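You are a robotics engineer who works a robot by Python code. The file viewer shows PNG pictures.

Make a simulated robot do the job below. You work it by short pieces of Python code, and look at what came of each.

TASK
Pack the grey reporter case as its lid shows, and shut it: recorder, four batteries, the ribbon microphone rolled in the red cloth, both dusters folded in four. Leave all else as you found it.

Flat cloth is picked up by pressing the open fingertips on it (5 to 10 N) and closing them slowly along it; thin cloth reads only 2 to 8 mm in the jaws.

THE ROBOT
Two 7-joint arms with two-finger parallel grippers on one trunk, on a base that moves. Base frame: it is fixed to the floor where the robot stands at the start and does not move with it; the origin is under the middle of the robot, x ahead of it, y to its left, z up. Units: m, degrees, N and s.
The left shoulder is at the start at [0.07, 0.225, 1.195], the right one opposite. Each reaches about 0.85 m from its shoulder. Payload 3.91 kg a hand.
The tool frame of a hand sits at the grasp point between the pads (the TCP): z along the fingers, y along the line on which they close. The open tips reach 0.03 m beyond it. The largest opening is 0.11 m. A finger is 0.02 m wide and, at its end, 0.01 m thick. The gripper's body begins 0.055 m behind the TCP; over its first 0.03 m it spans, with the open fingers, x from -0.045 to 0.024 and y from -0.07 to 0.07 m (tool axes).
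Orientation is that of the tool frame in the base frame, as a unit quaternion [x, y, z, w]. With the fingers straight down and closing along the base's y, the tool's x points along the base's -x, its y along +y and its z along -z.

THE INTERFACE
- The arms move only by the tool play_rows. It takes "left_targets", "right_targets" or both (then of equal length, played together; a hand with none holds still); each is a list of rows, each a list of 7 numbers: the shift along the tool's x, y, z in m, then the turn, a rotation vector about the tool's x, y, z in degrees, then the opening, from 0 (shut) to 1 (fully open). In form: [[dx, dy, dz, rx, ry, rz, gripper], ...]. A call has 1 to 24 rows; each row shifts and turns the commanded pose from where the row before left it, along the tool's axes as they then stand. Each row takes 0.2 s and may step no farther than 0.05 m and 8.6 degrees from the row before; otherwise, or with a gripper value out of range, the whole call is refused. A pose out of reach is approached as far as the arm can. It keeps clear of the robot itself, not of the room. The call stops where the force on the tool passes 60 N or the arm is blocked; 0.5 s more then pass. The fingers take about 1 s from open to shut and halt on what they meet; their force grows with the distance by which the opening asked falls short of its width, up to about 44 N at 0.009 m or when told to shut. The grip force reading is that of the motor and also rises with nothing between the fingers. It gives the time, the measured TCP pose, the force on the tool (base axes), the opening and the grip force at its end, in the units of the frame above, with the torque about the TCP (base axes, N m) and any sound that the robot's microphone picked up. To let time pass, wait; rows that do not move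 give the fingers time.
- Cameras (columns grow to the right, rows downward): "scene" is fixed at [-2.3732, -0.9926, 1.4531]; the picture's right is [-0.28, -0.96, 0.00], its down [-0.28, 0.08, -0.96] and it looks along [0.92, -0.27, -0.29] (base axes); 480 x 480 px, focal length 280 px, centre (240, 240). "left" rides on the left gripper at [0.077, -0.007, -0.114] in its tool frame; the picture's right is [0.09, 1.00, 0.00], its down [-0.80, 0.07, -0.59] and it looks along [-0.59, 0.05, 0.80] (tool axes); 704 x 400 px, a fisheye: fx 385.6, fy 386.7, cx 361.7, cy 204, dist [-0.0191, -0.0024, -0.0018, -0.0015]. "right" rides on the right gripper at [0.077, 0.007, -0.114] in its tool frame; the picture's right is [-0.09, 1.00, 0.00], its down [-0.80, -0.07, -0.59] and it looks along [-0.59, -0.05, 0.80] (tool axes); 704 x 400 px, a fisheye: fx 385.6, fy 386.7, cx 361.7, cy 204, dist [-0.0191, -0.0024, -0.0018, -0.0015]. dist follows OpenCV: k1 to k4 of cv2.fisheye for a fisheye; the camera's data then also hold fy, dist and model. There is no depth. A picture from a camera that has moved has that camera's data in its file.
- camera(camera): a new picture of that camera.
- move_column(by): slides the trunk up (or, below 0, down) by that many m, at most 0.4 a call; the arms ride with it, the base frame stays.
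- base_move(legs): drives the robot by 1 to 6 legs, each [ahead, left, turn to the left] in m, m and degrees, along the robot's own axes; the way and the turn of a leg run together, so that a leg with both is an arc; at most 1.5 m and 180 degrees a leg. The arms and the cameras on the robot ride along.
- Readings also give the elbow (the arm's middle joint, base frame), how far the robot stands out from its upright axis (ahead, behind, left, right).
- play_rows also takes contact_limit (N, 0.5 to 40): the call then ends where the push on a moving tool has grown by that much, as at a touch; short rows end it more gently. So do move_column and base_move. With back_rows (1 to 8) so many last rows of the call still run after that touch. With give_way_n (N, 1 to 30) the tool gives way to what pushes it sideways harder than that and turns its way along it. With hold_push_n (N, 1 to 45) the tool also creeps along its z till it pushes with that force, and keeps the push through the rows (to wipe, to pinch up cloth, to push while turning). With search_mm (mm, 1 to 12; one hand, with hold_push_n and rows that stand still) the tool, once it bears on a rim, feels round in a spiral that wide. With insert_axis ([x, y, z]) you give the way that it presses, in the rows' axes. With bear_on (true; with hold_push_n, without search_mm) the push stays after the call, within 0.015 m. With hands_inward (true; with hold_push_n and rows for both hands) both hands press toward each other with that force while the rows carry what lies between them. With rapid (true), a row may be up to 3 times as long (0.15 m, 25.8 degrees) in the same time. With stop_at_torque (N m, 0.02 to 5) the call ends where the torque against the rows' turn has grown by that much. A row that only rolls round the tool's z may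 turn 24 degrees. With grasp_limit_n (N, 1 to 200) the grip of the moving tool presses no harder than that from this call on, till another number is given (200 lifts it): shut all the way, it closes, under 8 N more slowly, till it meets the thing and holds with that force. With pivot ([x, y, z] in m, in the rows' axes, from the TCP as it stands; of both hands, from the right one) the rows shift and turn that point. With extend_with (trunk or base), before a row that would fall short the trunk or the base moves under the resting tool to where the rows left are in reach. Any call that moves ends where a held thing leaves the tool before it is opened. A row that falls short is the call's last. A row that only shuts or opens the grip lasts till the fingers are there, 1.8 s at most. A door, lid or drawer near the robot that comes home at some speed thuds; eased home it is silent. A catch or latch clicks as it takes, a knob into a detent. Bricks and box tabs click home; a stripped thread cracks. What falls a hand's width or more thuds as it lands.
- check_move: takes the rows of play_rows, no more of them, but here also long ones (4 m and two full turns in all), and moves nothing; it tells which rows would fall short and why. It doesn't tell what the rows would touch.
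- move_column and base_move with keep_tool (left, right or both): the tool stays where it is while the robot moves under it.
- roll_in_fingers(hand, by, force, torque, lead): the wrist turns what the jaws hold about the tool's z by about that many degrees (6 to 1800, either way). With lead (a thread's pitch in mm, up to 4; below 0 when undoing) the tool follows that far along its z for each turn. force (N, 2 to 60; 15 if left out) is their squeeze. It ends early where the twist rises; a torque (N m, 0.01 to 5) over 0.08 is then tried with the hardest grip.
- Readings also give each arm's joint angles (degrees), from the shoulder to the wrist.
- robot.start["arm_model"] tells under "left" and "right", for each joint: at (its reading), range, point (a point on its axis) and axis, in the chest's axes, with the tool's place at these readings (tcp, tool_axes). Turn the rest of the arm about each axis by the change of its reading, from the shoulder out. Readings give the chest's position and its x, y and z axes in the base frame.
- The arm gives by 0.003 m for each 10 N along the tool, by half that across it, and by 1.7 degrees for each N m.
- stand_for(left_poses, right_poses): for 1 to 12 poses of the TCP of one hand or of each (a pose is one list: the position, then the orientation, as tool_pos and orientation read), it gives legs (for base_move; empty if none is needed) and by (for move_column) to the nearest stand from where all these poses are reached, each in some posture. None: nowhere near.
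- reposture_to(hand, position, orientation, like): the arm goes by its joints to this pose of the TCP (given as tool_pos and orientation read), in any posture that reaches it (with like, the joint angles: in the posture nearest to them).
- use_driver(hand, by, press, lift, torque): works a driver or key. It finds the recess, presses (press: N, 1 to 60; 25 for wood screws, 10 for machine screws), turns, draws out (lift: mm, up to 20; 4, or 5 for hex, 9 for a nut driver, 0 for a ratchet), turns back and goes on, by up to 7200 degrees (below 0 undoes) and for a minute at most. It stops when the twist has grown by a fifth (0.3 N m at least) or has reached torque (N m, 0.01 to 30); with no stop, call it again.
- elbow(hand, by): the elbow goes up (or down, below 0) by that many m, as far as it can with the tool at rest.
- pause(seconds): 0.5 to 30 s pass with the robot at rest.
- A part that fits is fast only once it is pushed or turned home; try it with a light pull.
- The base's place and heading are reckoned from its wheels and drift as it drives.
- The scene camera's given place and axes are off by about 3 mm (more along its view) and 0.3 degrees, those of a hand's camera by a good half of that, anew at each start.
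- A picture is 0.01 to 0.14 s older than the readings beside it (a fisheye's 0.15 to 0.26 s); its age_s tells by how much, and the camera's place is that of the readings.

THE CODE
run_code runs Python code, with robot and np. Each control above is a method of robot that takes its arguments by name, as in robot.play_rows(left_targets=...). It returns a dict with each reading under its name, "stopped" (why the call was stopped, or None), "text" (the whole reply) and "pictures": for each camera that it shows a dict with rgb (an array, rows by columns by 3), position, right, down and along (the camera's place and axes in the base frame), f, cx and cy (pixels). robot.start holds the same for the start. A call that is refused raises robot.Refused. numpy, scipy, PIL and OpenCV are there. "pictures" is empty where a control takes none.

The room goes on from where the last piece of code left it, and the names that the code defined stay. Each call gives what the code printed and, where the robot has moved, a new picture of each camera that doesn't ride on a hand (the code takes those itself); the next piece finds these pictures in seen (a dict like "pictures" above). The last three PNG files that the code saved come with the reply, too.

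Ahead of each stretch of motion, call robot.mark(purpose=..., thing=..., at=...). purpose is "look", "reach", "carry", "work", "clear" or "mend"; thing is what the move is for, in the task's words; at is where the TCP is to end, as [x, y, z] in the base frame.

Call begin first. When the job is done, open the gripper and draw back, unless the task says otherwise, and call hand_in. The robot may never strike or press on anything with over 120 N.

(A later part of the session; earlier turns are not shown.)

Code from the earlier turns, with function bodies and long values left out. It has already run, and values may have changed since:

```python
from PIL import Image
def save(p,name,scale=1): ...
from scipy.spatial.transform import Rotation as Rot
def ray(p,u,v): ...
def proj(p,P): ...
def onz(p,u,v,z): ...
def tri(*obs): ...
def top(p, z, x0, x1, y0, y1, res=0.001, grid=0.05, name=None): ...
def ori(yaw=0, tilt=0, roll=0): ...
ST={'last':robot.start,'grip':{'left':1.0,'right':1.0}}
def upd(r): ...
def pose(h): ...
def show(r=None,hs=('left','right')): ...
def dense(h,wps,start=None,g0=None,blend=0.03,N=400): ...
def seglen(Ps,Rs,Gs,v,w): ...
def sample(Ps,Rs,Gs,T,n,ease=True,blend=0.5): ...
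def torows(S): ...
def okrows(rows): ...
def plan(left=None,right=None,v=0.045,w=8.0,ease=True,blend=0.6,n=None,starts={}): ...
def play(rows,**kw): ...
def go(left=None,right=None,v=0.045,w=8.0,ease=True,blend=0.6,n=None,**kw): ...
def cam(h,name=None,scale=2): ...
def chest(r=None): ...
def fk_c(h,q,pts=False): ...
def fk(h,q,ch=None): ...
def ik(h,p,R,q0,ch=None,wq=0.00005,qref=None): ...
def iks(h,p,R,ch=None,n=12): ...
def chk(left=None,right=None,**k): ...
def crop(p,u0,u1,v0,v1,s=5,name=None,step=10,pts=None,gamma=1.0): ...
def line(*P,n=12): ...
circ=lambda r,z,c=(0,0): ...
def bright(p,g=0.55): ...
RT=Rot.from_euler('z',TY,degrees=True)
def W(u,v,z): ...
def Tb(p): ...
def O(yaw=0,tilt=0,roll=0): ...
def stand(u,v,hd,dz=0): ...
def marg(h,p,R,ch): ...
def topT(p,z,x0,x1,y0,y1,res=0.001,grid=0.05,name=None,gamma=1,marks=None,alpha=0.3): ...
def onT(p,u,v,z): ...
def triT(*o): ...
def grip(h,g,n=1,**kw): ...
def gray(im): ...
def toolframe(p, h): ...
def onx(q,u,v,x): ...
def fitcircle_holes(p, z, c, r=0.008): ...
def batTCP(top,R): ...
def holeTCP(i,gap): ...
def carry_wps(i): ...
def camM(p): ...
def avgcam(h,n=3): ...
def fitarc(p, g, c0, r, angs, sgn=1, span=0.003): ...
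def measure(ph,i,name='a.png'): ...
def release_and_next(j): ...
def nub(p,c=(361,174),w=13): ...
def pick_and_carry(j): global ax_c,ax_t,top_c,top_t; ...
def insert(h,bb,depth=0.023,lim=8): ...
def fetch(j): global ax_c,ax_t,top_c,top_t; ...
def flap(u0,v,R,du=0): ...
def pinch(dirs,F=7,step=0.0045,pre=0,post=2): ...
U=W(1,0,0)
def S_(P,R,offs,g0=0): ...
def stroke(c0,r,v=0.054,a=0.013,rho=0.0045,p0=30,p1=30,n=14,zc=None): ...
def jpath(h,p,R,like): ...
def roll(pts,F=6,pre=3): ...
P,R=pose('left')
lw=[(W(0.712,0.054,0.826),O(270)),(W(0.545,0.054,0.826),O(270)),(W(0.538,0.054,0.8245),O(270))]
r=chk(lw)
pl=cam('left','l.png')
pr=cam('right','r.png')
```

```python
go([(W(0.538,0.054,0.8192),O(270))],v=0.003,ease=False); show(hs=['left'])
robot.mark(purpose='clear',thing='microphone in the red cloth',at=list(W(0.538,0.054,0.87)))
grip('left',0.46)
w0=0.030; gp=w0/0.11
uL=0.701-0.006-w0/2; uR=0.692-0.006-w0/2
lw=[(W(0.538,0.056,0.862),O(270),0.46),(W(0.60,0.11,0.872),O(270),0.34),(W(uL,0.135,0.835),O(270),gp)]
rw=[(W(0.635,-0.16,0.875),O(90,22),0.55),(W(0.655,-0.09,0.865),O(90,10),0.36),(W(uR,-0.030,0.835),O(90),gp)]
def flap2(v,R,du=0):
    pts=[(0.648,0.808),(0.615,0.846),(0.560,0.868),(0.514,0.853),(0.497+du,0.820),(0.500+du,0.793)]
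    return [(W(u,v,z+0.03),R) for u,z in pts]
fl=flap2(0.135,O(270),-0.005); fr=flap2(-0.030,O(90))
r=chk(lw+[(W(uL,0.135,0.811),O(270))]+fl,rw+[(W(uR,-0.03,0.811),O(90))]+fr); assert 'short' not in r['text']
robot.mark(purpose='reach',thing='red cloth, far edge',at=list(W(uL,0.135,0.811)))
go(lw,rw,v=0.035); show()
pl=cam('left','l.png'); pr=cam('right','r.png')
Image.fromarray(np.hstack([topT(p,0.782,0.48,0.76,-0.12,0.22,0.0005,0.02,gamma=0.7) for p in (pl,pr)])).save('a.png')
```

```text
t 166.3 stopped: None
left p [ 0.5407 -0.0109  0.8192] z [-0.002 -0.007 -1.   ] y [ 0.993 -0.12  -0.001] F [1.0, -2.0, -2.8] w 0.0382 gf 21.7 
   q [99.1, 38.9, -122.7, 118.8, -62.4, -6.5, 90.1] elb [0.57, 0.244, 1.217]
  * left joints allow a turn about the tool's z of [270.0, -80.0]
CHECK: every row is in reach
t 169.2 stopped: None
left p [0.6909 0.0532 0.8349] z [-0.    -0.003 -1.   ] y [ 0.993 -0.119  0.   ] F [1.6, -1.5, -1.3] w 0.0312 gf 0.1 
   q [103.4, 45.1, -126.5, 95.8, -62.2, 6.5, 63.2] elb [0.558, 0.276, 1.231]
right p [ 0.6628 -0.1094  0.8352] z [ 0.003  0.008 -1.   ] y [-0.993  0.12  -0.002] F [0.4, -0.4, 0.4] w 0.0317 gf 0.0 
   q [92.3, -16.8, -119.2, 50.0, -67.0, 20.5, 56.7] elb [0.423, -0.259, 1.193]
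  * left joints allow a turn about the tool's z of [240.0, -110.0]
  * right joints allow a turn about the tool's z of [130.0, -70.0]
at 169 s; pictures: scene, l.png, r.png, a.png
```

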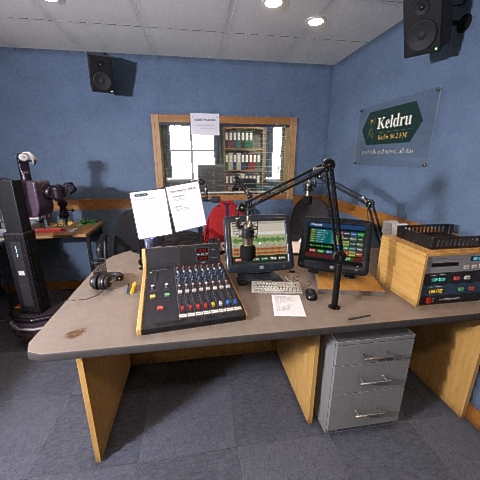

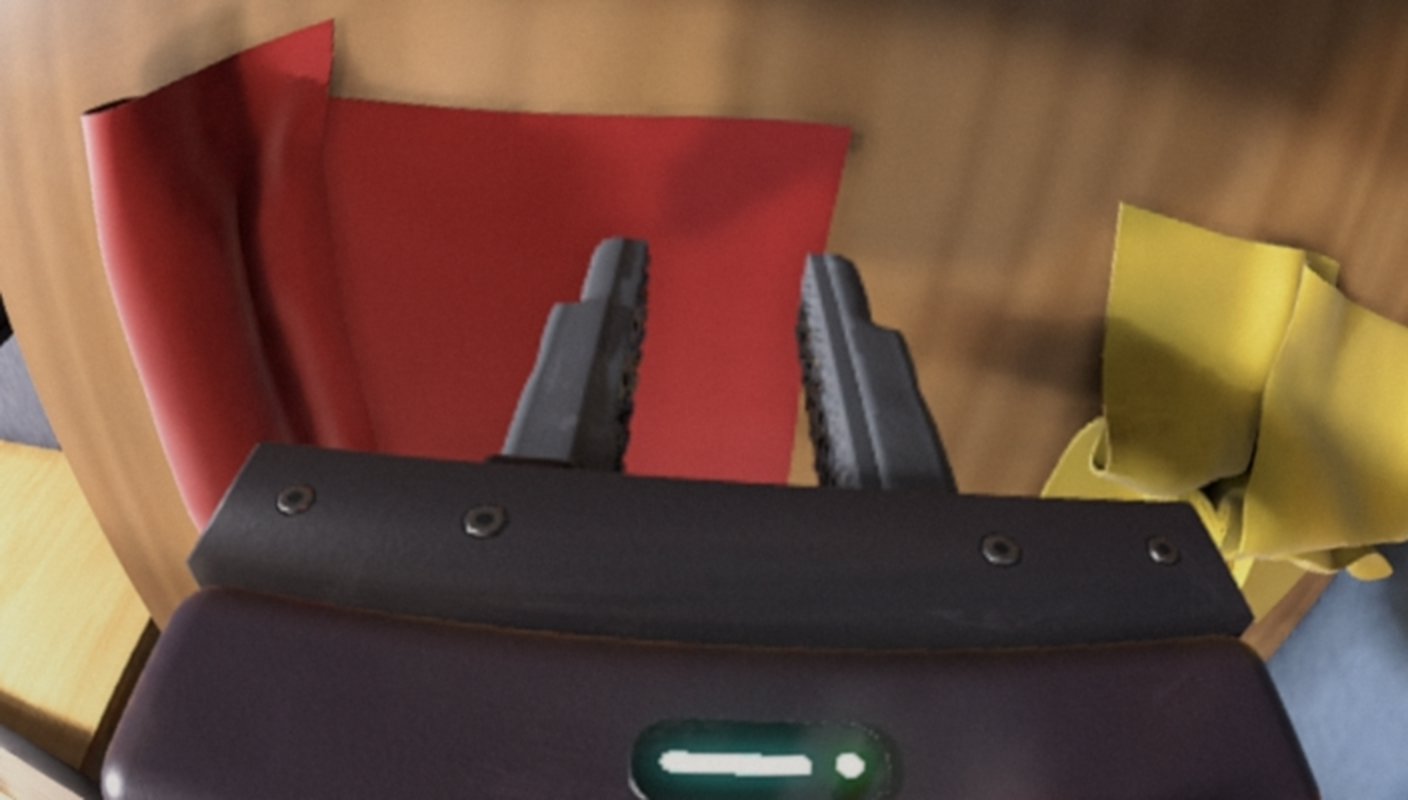

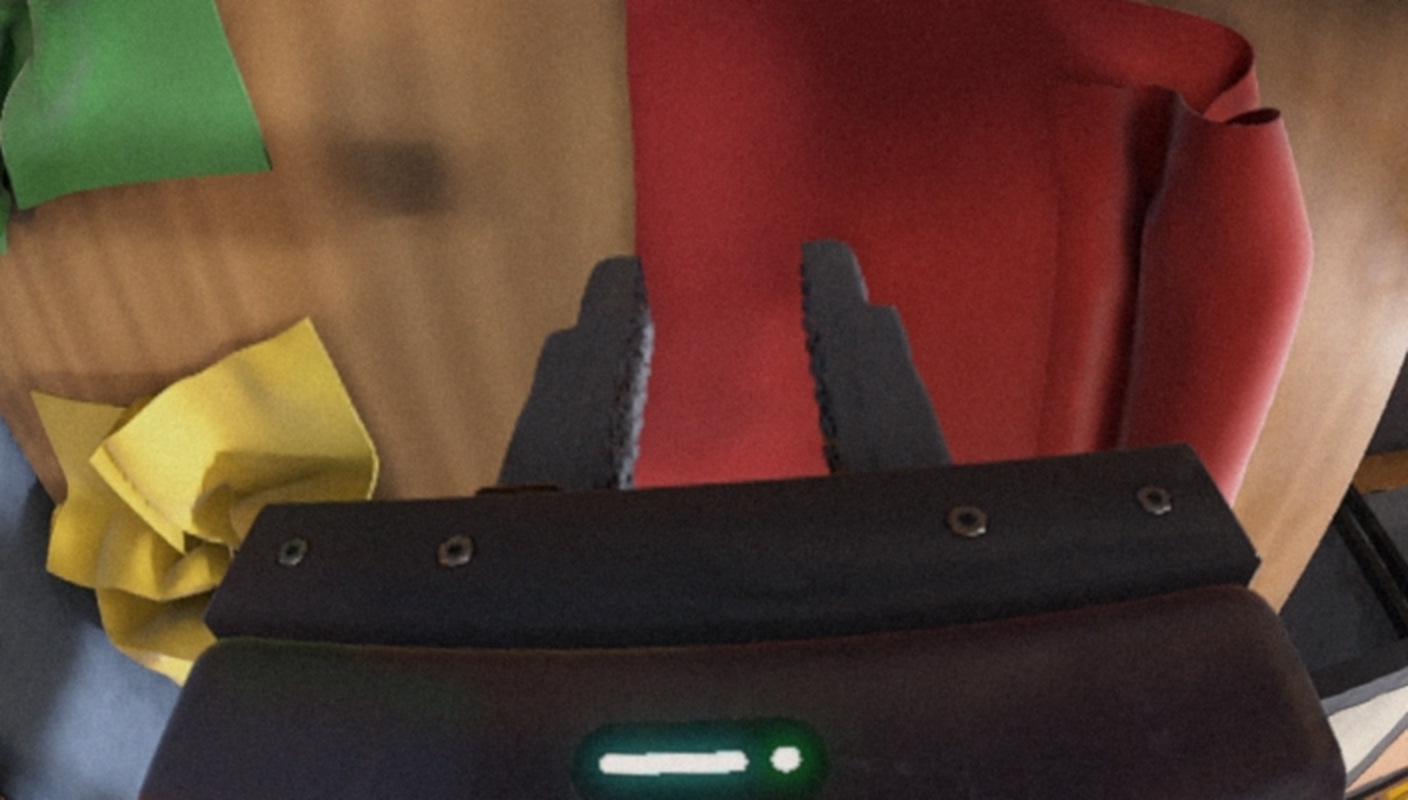

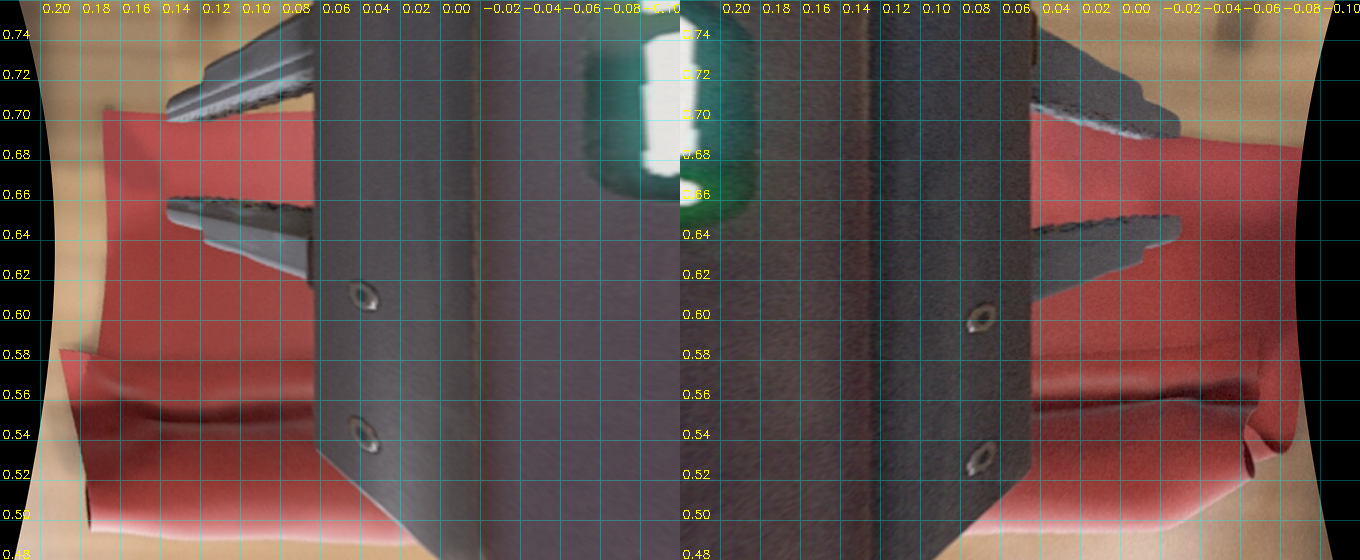

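```python
def pinch(dirs,F=7,step=0.0045,pre=3,post=2):
    rows={}; w={h:ST['last'][h+'_gripper_width'] for h in dirs}; n=int(np.ceil(max(w.values())/step))
    for h in dirs:
        R=pose(h)[1]; m=int(np.ceil(w[h]/step)); d=np.zeros(3) if dirs[h] is None else R.inv().apply(dirs[h])*(w[h]-0.002)/2/m
        g0=w[h]/0.11
        rows[h]=[[0,0,0,0,0,0,min(1,g0+0.003)]]*pre+[[*map(float,d),0,0,0,max(0,g0*(1-(i+1)/m))] for i in range(m)]+[[0,0,0,0,0,0,0]]*(post+n-m)
    return play(rows,hold_push_n=F,grasp_limit_n=200)
go([(W(0.682,0.125,0.813),O(270))],[(W(0.668,-0.045,0.813),O(90))],v=0.012)
print(ST['last']['left_gripper_width'],ST['last']['right_gripper_width'])
robot.mark(purpose='work',thing='red cloth, pinch its far edge',at=list(W(0.667,0.125,0.811)))
pinch({'left':-U,'right':-U}); show(); print(Tb(pose('left')[0]),Tb(pose('right')[0]))
pl=cam('left','l.png'); pr=cam('right','r.png')
```

```text
0.0312 0.0317
t 173.1 stopped: None
left p [0.6795 0.0435 0.8112] z [ 0.004 -0.002 -1.   ] y [ 0.992 -0.124  0.004] F [4.1, -1.2, 7.6] w 0.0017 gf 43.8 
   q [99.6, 43.6, -125.9, 95.7, -60.0, 3.7, 64.6] elb [0.562, 0.268, 1.218]
right p [ 0.6431 -0.1232  0.8111] z [ 0.005 -0.006 -1.   ] y [-0.993  0.119 -0.006] F [1.6, -0.4, 7.2] w 0.0017 gf 43.5 
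   q [90.4, -12.3, -118.7, 56.8, -65.5, 15.1, 58.6] elb [0.422, -0.282, 1.184]
  * left_mean force [4.11, -1.22, 7.14]
  * right_mean force [1.67, -0.29, 6.97]
  * left joints allow a turn about the tool's z of [240.0, -110.0]
  * right joints allow a turn about the tool's z of [130.0, -110.0]
[0.66935266 0.12481793 0.8112    ] [ 0.65324311 -0.0450477   0.8111    ]
at 173 s; pictures: scene, l.png, r.png
```

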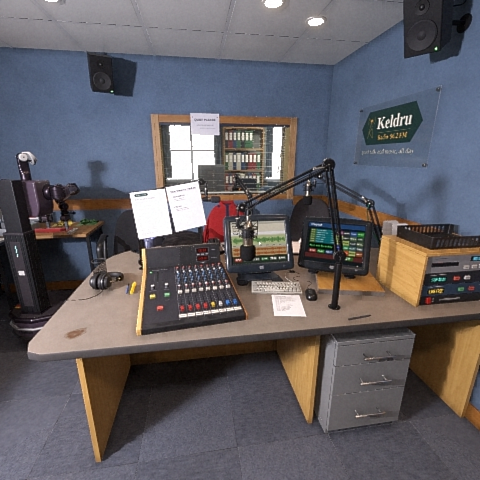

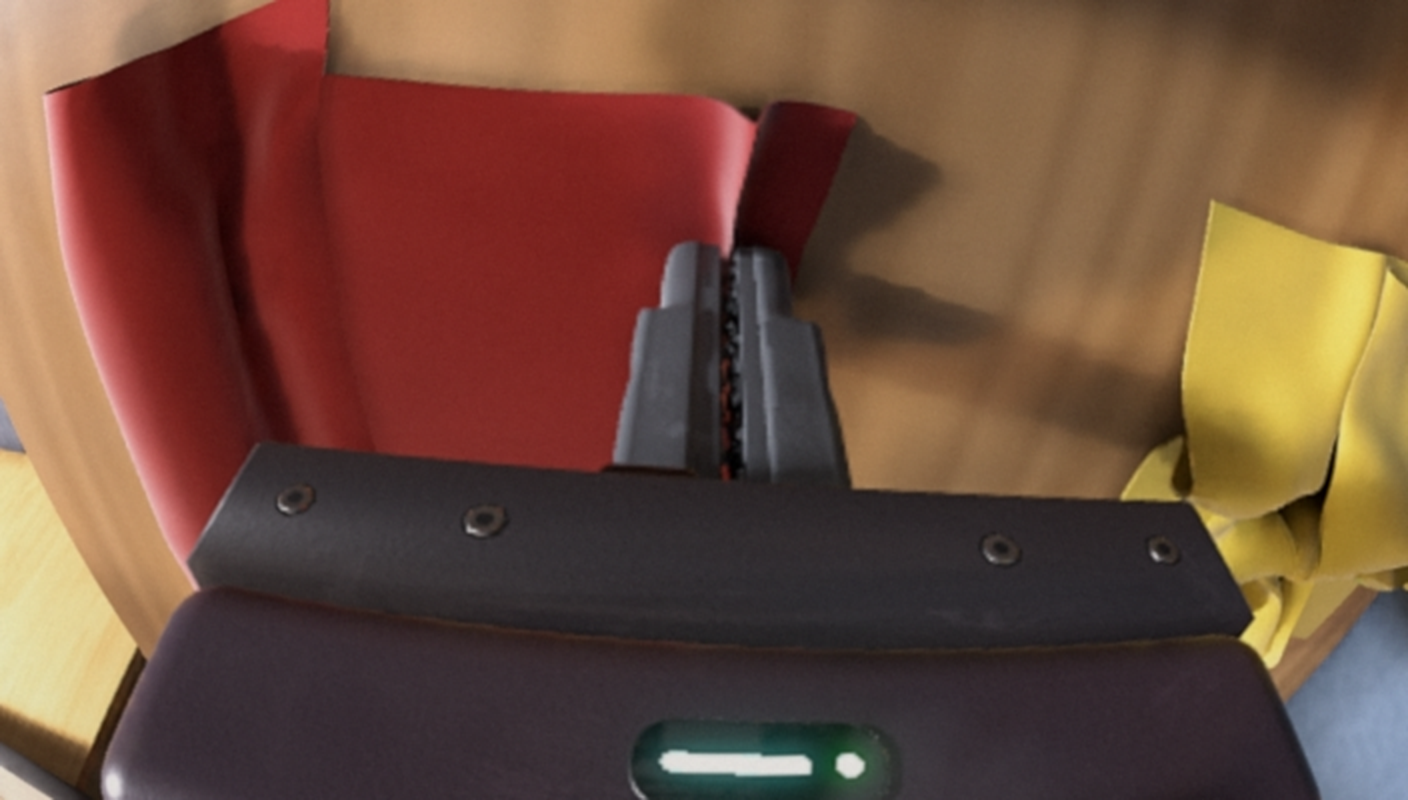

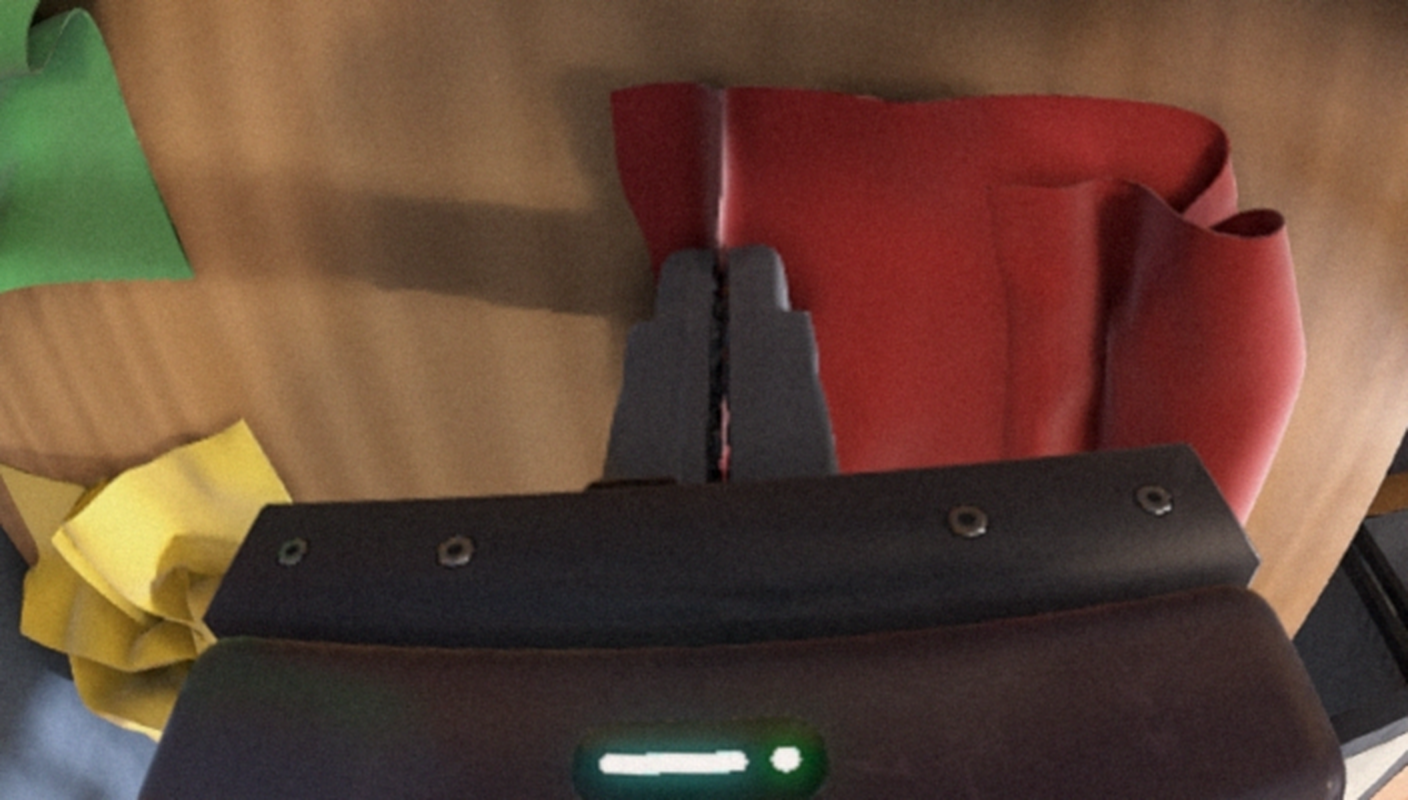

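```python
def flap2(v0,v1,R,k=0):
    pts=[(0.645,0.808),(0.613,0.846),(0.560,0.868),(0.514,0.853),(0.497,0.820),(0.501,0.793)]
    out=[]
    for i,(u,z) in enumerate(pts):
        d=np.array([u-0.538,z-0.799]); d=d/np.linalg.norm(d)*k
        out.append((W(u+d[0],v0+(v1-v0)*min(1,i/3),z+max(d[1],0)+0.03),R))
    return out
fl=flap2(0.125,0.137,O(270),0.011); fr=flap2(-0.045,-0.033,O(90))
r=chk(fl,fr); assert 'short' not in r['text']
robot.mark(purpose='work',thing='wind the red cloth round the microphone',at=list(fl[-1][0]))
go(fl,fr,v=0.016); show(); print(Tb(pose('left')[0]),Tb(pose('right')[0]))
pl=cam('left','l.png'); pr=cam('right','r.png')
```

```text
CHECK: every row is in reach
t 177.5 stopped: None
left p [0.5012 0.0773 0.821 ] z [-0.005  0.006 -1.   ] y [ 0.993 -0.116 -0.006] F [4.0, -1.9, -0.2] w 0.0017 gf 44.2 
   q [98.2, 58.2, -125.1, 132.1, -65.9, -15.1, 83.3] elb [0.529, 0.335, 1.204]
right p [ 0.4926 -0.0929  0.8223] z [-0.007 -0.001 -1.   ] y [-0.993  0.12   0.007] F [0.5, -0.6, 1.0] w 0.0017 gf 43.4 
   q [94.0, -0.5, -113.5, 97.9, -66.3, 1.0, 84.0] elb [0.41, -0.342, 1.204]
  * left joints allow a turn about the tool's z of [260.0, -90.0]
  * right joints allow a turn about the tool's z of [90.0, -180.0]
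[0.4882834  0.13695273 0.821     ] [ 0.50019298 -0.03304775  0.8223    ]
at 178 s; pictures: scene, l.png, r.png
```

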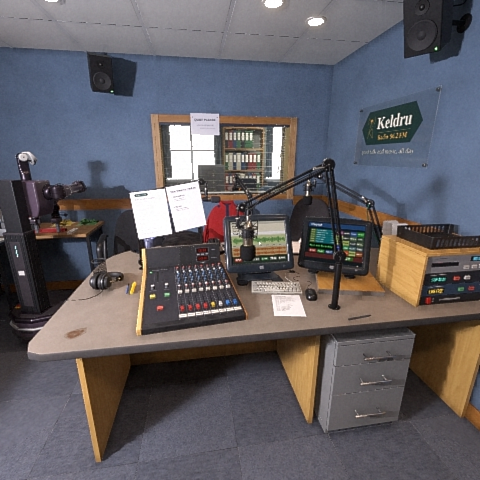

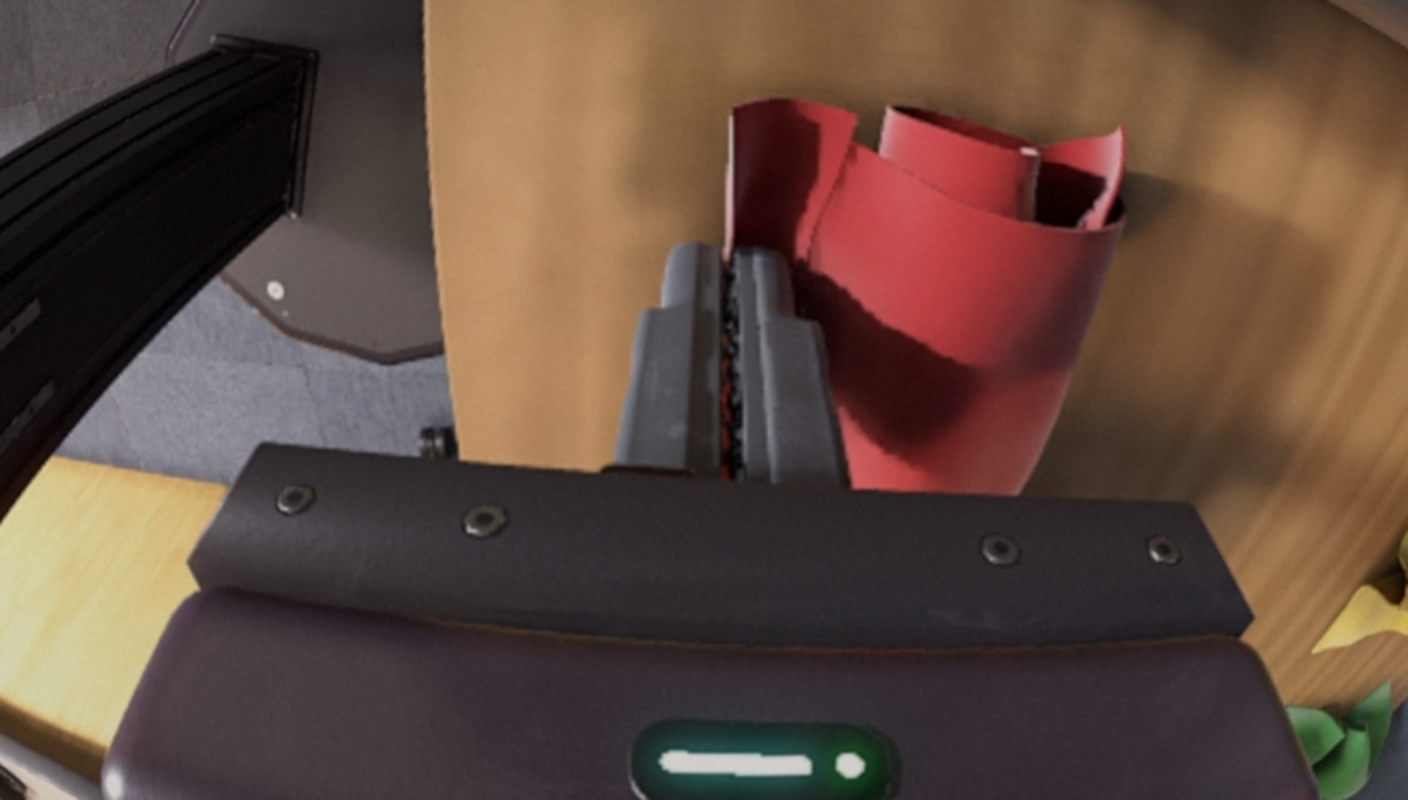

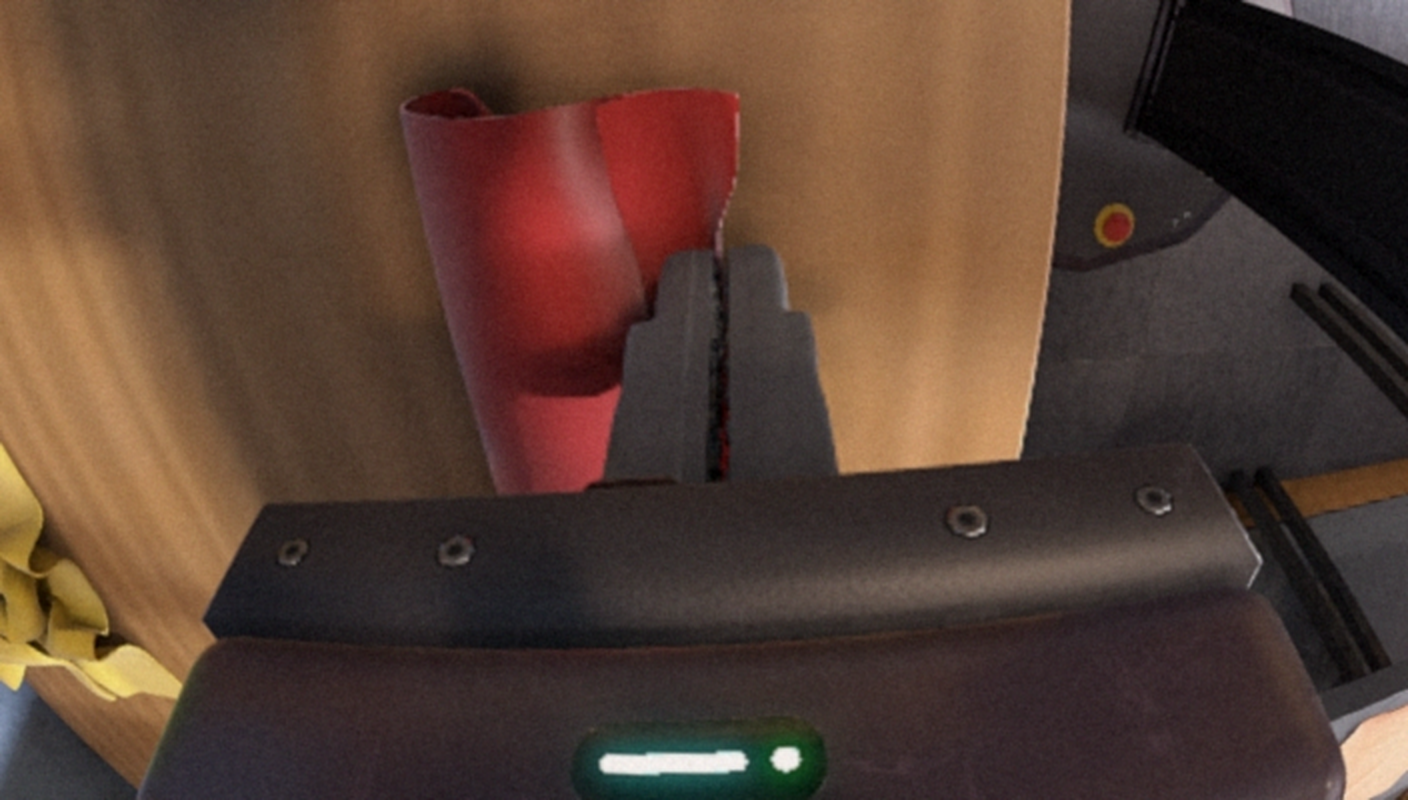

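```python
robot.mark(purpose='clear',thing='red cloth',at=list(W(0.47,0.135,0.87)))
Pl,Pr=pose('left')[0],pose('right')[0]
offs=[(-0.003,0.0,0.1),(-0.008,0,0.2),(-0.013,0,0.22),(-0.020,0,0.22),(-0.028,0.0,0.22),(-0.034,0.004,0.22),(-0.036,0.018,0.22),(-0.03,0.038,0.24)]
Sl=S_(Pl,O(270),offs); Sr=S_(Pr,O(90),offs); Sl[0]=(Pl,pose('left')[1],0); Sr[0]=(Pr,pose('right')[1],0)
rest=plan([(W(0.49,0.12,0.885),O(270),0.4),(W(0.538,0.054,0.89),O(270),0.6)],[(W(0.51,-0.10,0.895),O(90,10),0.4),(W(0.58,-0.19,0.90),O(90,22),0.8)],v=0.03,starts={'left':Sl[-1][:2],'right':Sr[-1][:2]})
for h,k in (('left',0.6),('right',0.8)):
    for i,row in enumerate(rest[h]): row[6]=0.24+(k-0.24)*(i+1)/len(rest[h])
rows={'left':torows(Sl)+rest['left'],'right':torows(Sr)+rest['right']}
t=robot.check_move(left_targets=rows['left'],right_targets=rows['right'])['text']; print(t); assert 'short' not in t
play(rows); show()
pl=cam('left','l.png'); pr=cam('right','r.png')
Image.fromarray(np.hstack([topT(p,0.799,0.42,0.66,-0.14,0.20,0.0005,0.02,gamma=0.7) for p in (pl,pr)])).save('a.png')
```

```text
every row is in reach
t 181.3 stopped: None
left p [ 0.5403 -0.0125  0.8899] z [-0.001  0.001 -1.   ] y [ 0.993 -0.119 -0.001] F [1.0, -1.4, -2.0] w 0.0655 gf 0.2 
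   q [104.5, 42.2, -113.6, 123.9, -72.8, 1.3, 93.6] elb [0.562, 0.26, 1.241]
right p [ 0.5521 -0.2599  0.8995] z [ 0.046  0.374 -0.926] y [-0.993  0.117 -0.002] F [0.1, -1.4, -0.2] w 0.0878 gf 0.1 
   q [100.2, 37.4, -111.4, 100.1, -56.2, 19.5, 51.8] elb [0.294, -0.5, 1.227]
  * left joints allow a turn about the tool's z of [270.0, -80.0]
  * right joints allow a turn about the tool's z of [130.0, -240.0]
at 181 s; pictures: scene, l.png, r.png, a.png
```

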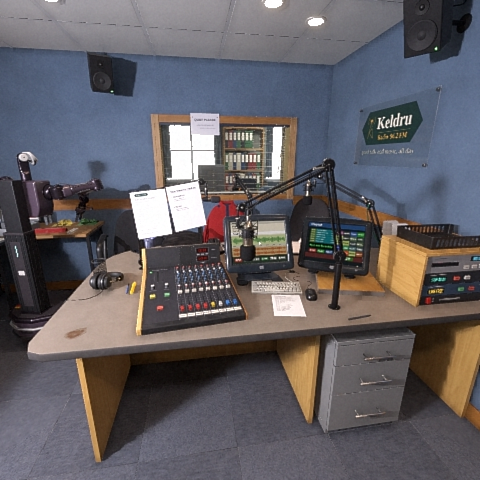

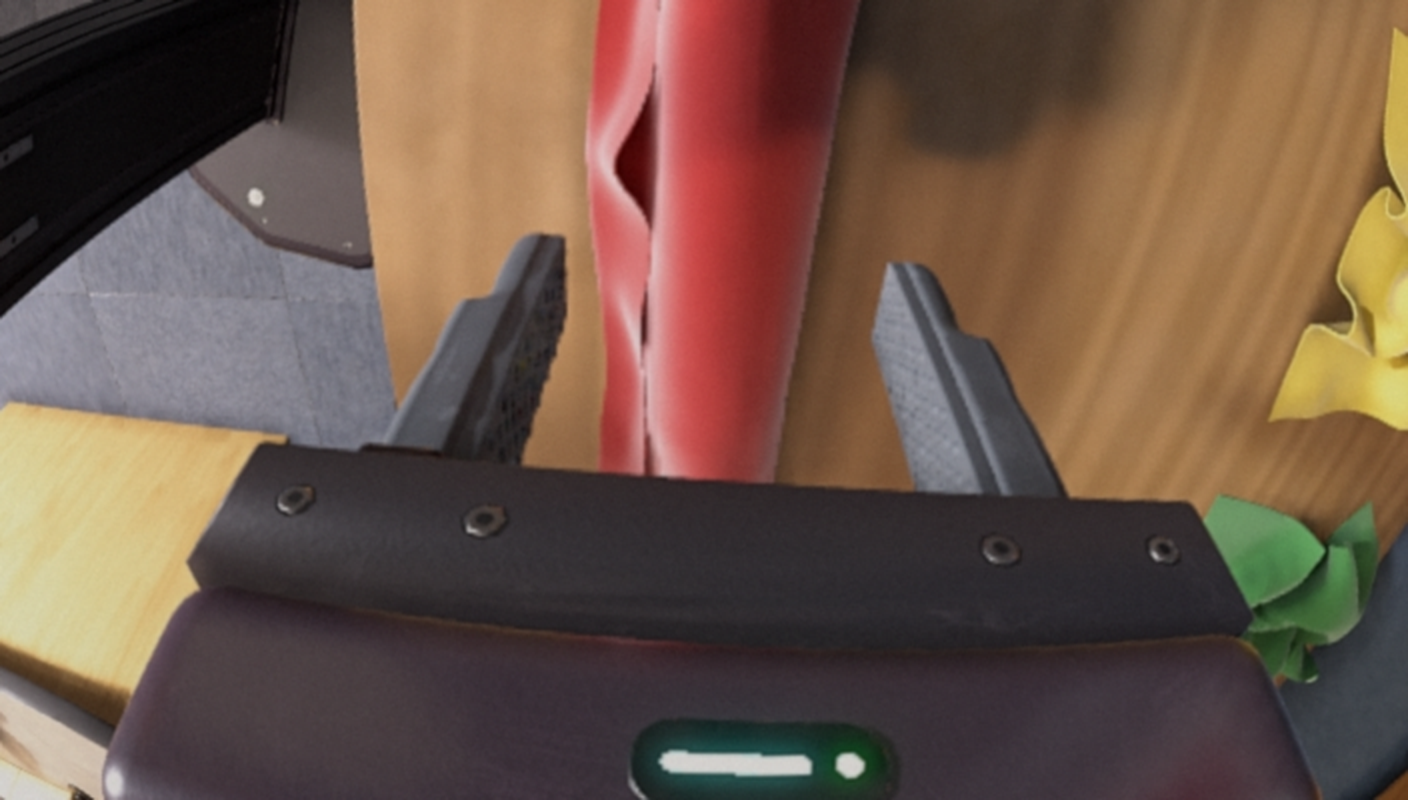

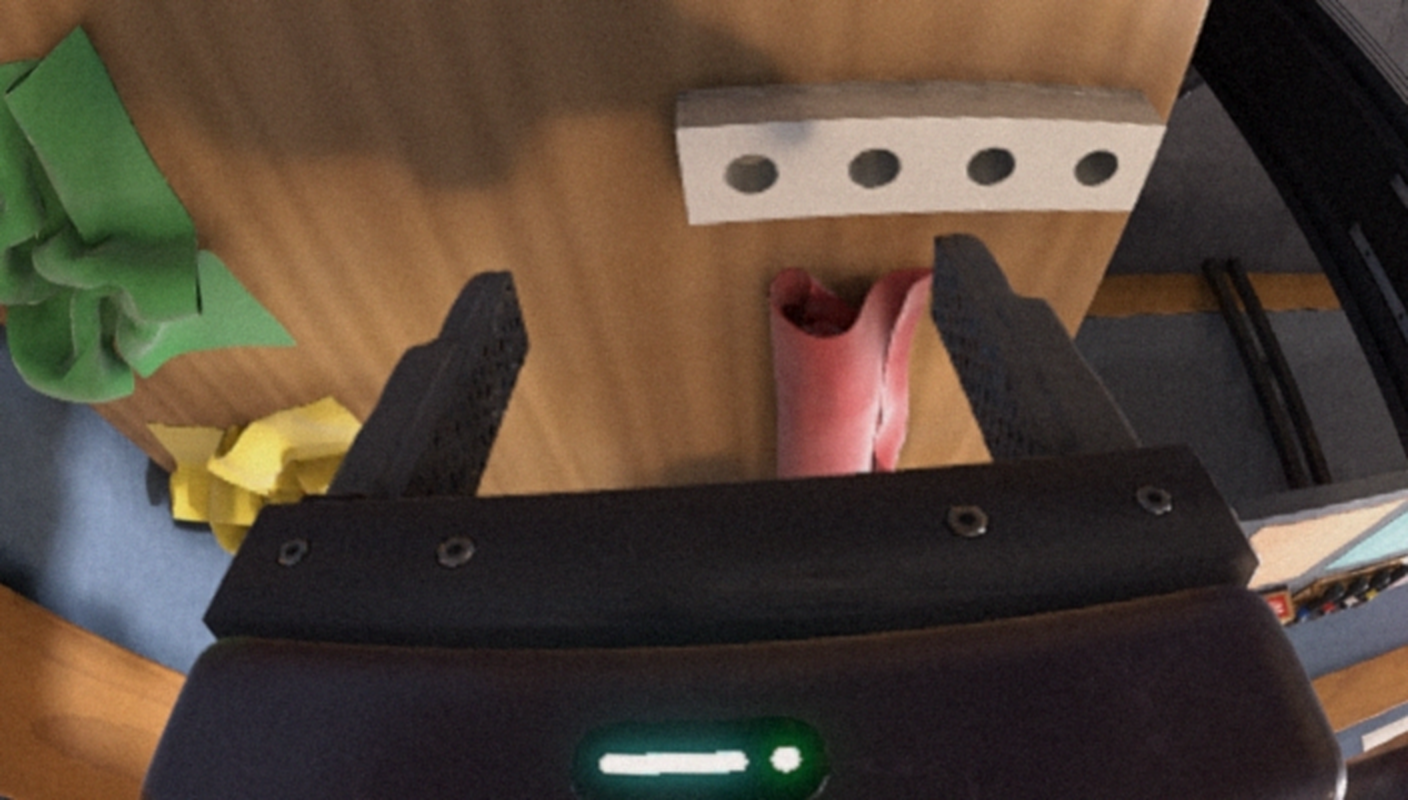

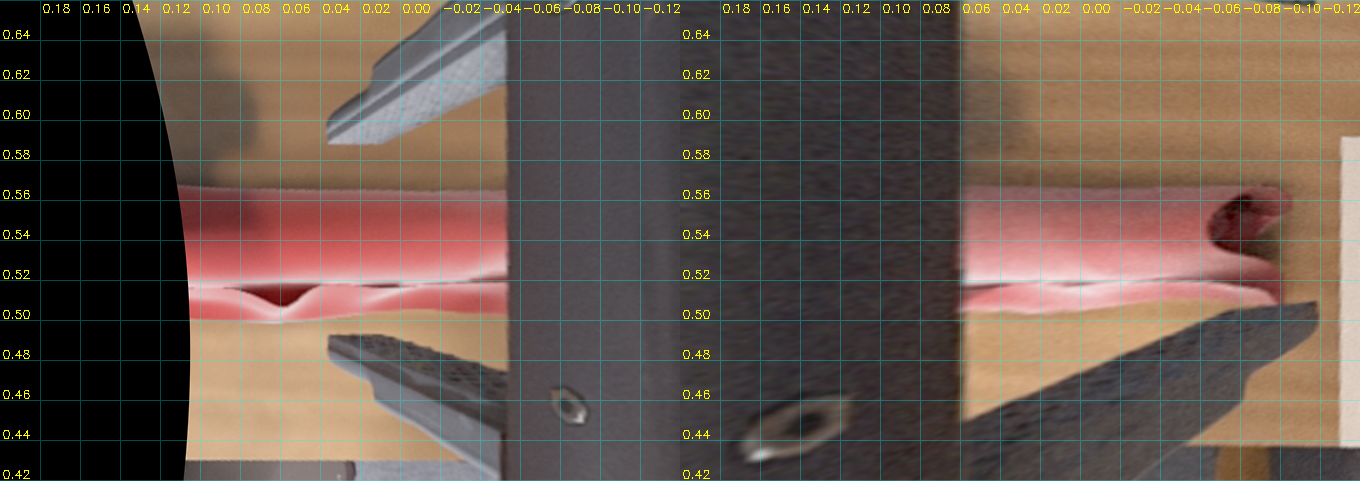

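```python
def Ow(yaw,tiltu=0,tiltv=0):
    # yaw, then lean so that the fingers point toward +u by tiltu and toward +v by tiltv
    return RT*Rot.from_euler('x',tiltv,degrees=True)*Rot.from_euler('y',-tiltu,degrees=True)*ori(yaw)
poses=[('left','roll hi',W(0.525,0.405,0.93),O(270)),('left','roll',W(0.497,0.405,0.827),O(270)),
('left','yL',W(0.805,0.14,0.81),O(270)),('right','yR',W(0.805,0.0,0.81),O(90)),('left','gL',W(0.805,-0.09,0.81),O(270)),('right','gR',W(0.805,-0.23,0.81),O(90)),
('left','hi',W(0.70,0.15,1.12),O(270)),('right','hi',W(0.70,-0.08,1.12),O(90)),('left','near',W(0.50,0.16,0.82),O(270)),('right','near',W(0.50,-0.07,0.82),O(90)),
('left','dus',W(0.635,0.55,0.98),O(360)),('left','dus2',W(0.635,0.42,0.83),O(360))]
for st in [(0.20,0,0,0),(0.20,0,0,-0.07),(0.21,-0.01,-3,-0.06),(0.17,0,5,0)]:
    ch=stand(*st); print(st)
    for h,n,p,R in poses:
        q,e,m=marg(h,p,R,ch); print('   ',h,n,np.round(q),round(e,3),round(m))
```

```text
(0.2, 0, 0, 0)
    left roll hi [ -1. 118. -17. 127. -60.  12.  36.] 0.0 17
    left roll [ 37.  95. -62. 122. -66.  -9.  26.] 0.0 18
    left yL [  87.   11. -115.   48.  -68.   15.   41.] 0.0 16
    right yR [ 53. -12. -13.  34. -55. -86. -17.] 0.0 11
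    left gL [ 60. -23. -18.  19. -27. -80. -34.] 0.004 0
    right gR [  87.   23. -114.   52.  -68.   13.   32.] 0.0 16
    left hi [ 142.   21. -131.   93.  -71.   46.   61.] 0.0 13
    right hi [ 139.   13. -127.   89.  -69.   48.   69.] 0.0 15
    left near [  92.   44. -119.  130.  -68.  -16.   82.] 0.0 14
    right near [  94.   23. -119.  123.  -65.  -11.   97.] 0.0 19
    left dus [ 138.   71. -146.   78.  -84.   16.   91.] 0.0 0
    left dus2 [  88.   72. -107.   94.  -72.   -2.  112.] 0.0 12
(0.2, 0, 0, -0.07)
    left roll hi [ 147.   72. -147.  119.  -84.   13.   39.] 0.066 0
    left roll [  7. 113. -29. 129. -60.   5.  33.] 0.0 15
    left yL [  98.   12. -122.   58.  -69.   22.   47.] 0.0 15
    right yR [  95.  -11. -128.   39.  -68.   33.   55.] 0.0 12
    left gL [  99.  -23. -146.   39.  -45.   48.   80.] 0.017 0
    right gR [  98.   24. -121.   60.  -69.   20.   38.] 0.0 15
    left hi [ 151.   14. -138.   86.  -72.   59.   55.] 0.0 9
    right hi [ 149.    7. -134.   82.  -70.   62.   63.] 0.0 13
    left near [ 109.   44. -121.  137.  -69.   -3.   89.] 0.0 7
    right near [ 109.   23. -117.  131.  -64.    1.  103.] 0.0 13
    left dus [ 143.   67. -147.   76.  -84.   19.   91.] 0.038 0
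    left dus2 [ 108.   73. -117.   98.  -79.    3.  114.] 0.0 5
(0.21, -0.01, -3, -0.06)
    left roll hi [ 20. 125. -29. 130. -65.  22.  33.] 0.0 14
    left roll [ 25. 114. -50. 130. -59.   3.  29.] 0.0 14
    left yL [  98.   21. -120.   66.  -68.   18.   49.] 0.0 16
    right yR [  95.  -18. -135.   37.  -62.   39.   60.] 0.0 5
    left gL [  95.  -22. -143.   34.  -56.   47.   72.] 0.0 1
    right gR [  97.   19. -120.   59.  -69.   20.   39.] 0.0 15
    left hi [ 153.   22. -138.   93.  -74.   55.   57.] 0.0 9
    right hi [ 147.    4. -130.   82.  -68.   61.   65.] 0.0 16
    left near [ 106.   52. -121.  141.  -71.   -7.   88.] 0.0 3
    right near [ 107.   17. -117.  128.  -63.    0.  104.] 0.0 16
    left dus [ 143.   72. -147.   72.  -84.   16.   87.] 0.061 0
    left dus2 [  98.   82. -107.  100.  -81.   -0.  111.] 0.0 3
(0.17, 0, 5, 0)
    left roll hi [ 117.   77. -121.  115.  -84.    4.   31.] 0.0 0
    left roll [ 78.  81. -98. 113. -73.  -9.  26.] 0.0 11
    left yL [ 57.  -6.  -9.  29. -48. -84. -37.] 0.0 17
    right yR [ 55.  -8. -10.  31. -52. -85. -21.] 0.0 15
    left gL [ 58. -23. -24.  23. -33. -72. -30.] 0.043 0
    right gR [  86.   25. -114.   46.  -68.   15.   29.] 0.0 16
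    left hi [ 137.    9. -133.   78.  -69.   51.   56.] 0.0 14
    right hi [ 139.   16. -132.   86.  -70.   48.   66.] 0.0 14
    left near [  94.   36. -118.  121.  -66.  -10.   77.] 0.0 18
    right near [  94.   30. -119.  122.  -65.  -11.   94.] 0.0 19
    left dus [ 121.   57. -134.   67.  -81.   22.   90.] 0.0 3
    left dus2 [  91.   57. -112.   82.  -70.    3.  111.] 0.0 14
at 181 s; pictures: none, as the robot has not moved
```

```python
robot.mark(purpose='reach',thing='microphone rolled in the red cloth',at=list(W(0.543,0.054,0.82)))
go([(W(0.543,0.054,0.855),O(270),0.50),(W(0.543,0.054,0.8195),O(270),0.50)],v=0.02); show(hs=['left'])
pa=cam('left','a.png')
grip('left',0,grasp_limit_n=28); show(hs=['left'])
pl=cam('left','l.png'); pr=cam('right','r.png')
```

```text
t 182.7 stopped: None
left p [ 0.5462 -0.0112  0.8187] z [ 0.003  0.003 -1.   ] y [ 0.992 -0.126  0.003] F [2.1, -0.3, -0.7] w 0.0547 gf 0.1 
   q [96.2, 39.6, -119.5, 117.2, -65.0, -7.5, 88.3] elb [0.57, 0.246, 1.207]
  * left joints allow a turn about the tool's z of [270.0, -90.0]
t 184.3 stopped: None
left p [ 0.5459 -0.0114  0.8196] z [ 0.003  0.003 -1.   ] y [ 0.992 -0.126  0.003] F [1.8, 0.0, 0.1] w 0.0391 gf 25.7 
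   q [96.3, 39.5, -119.4, 117.2, -65.2, -7.2, 88.3] elb [0.57, 0.246, 1.208]
  * left_mean force [1.86, -0.12, -0.66]
  * right_mean force [0.44, -1.48, -0.25]
  * left joints allow a turn about the tool's z of [270.0, -90.0]
at 184 s; pictures: scene, a.png, l.png, r.png
```

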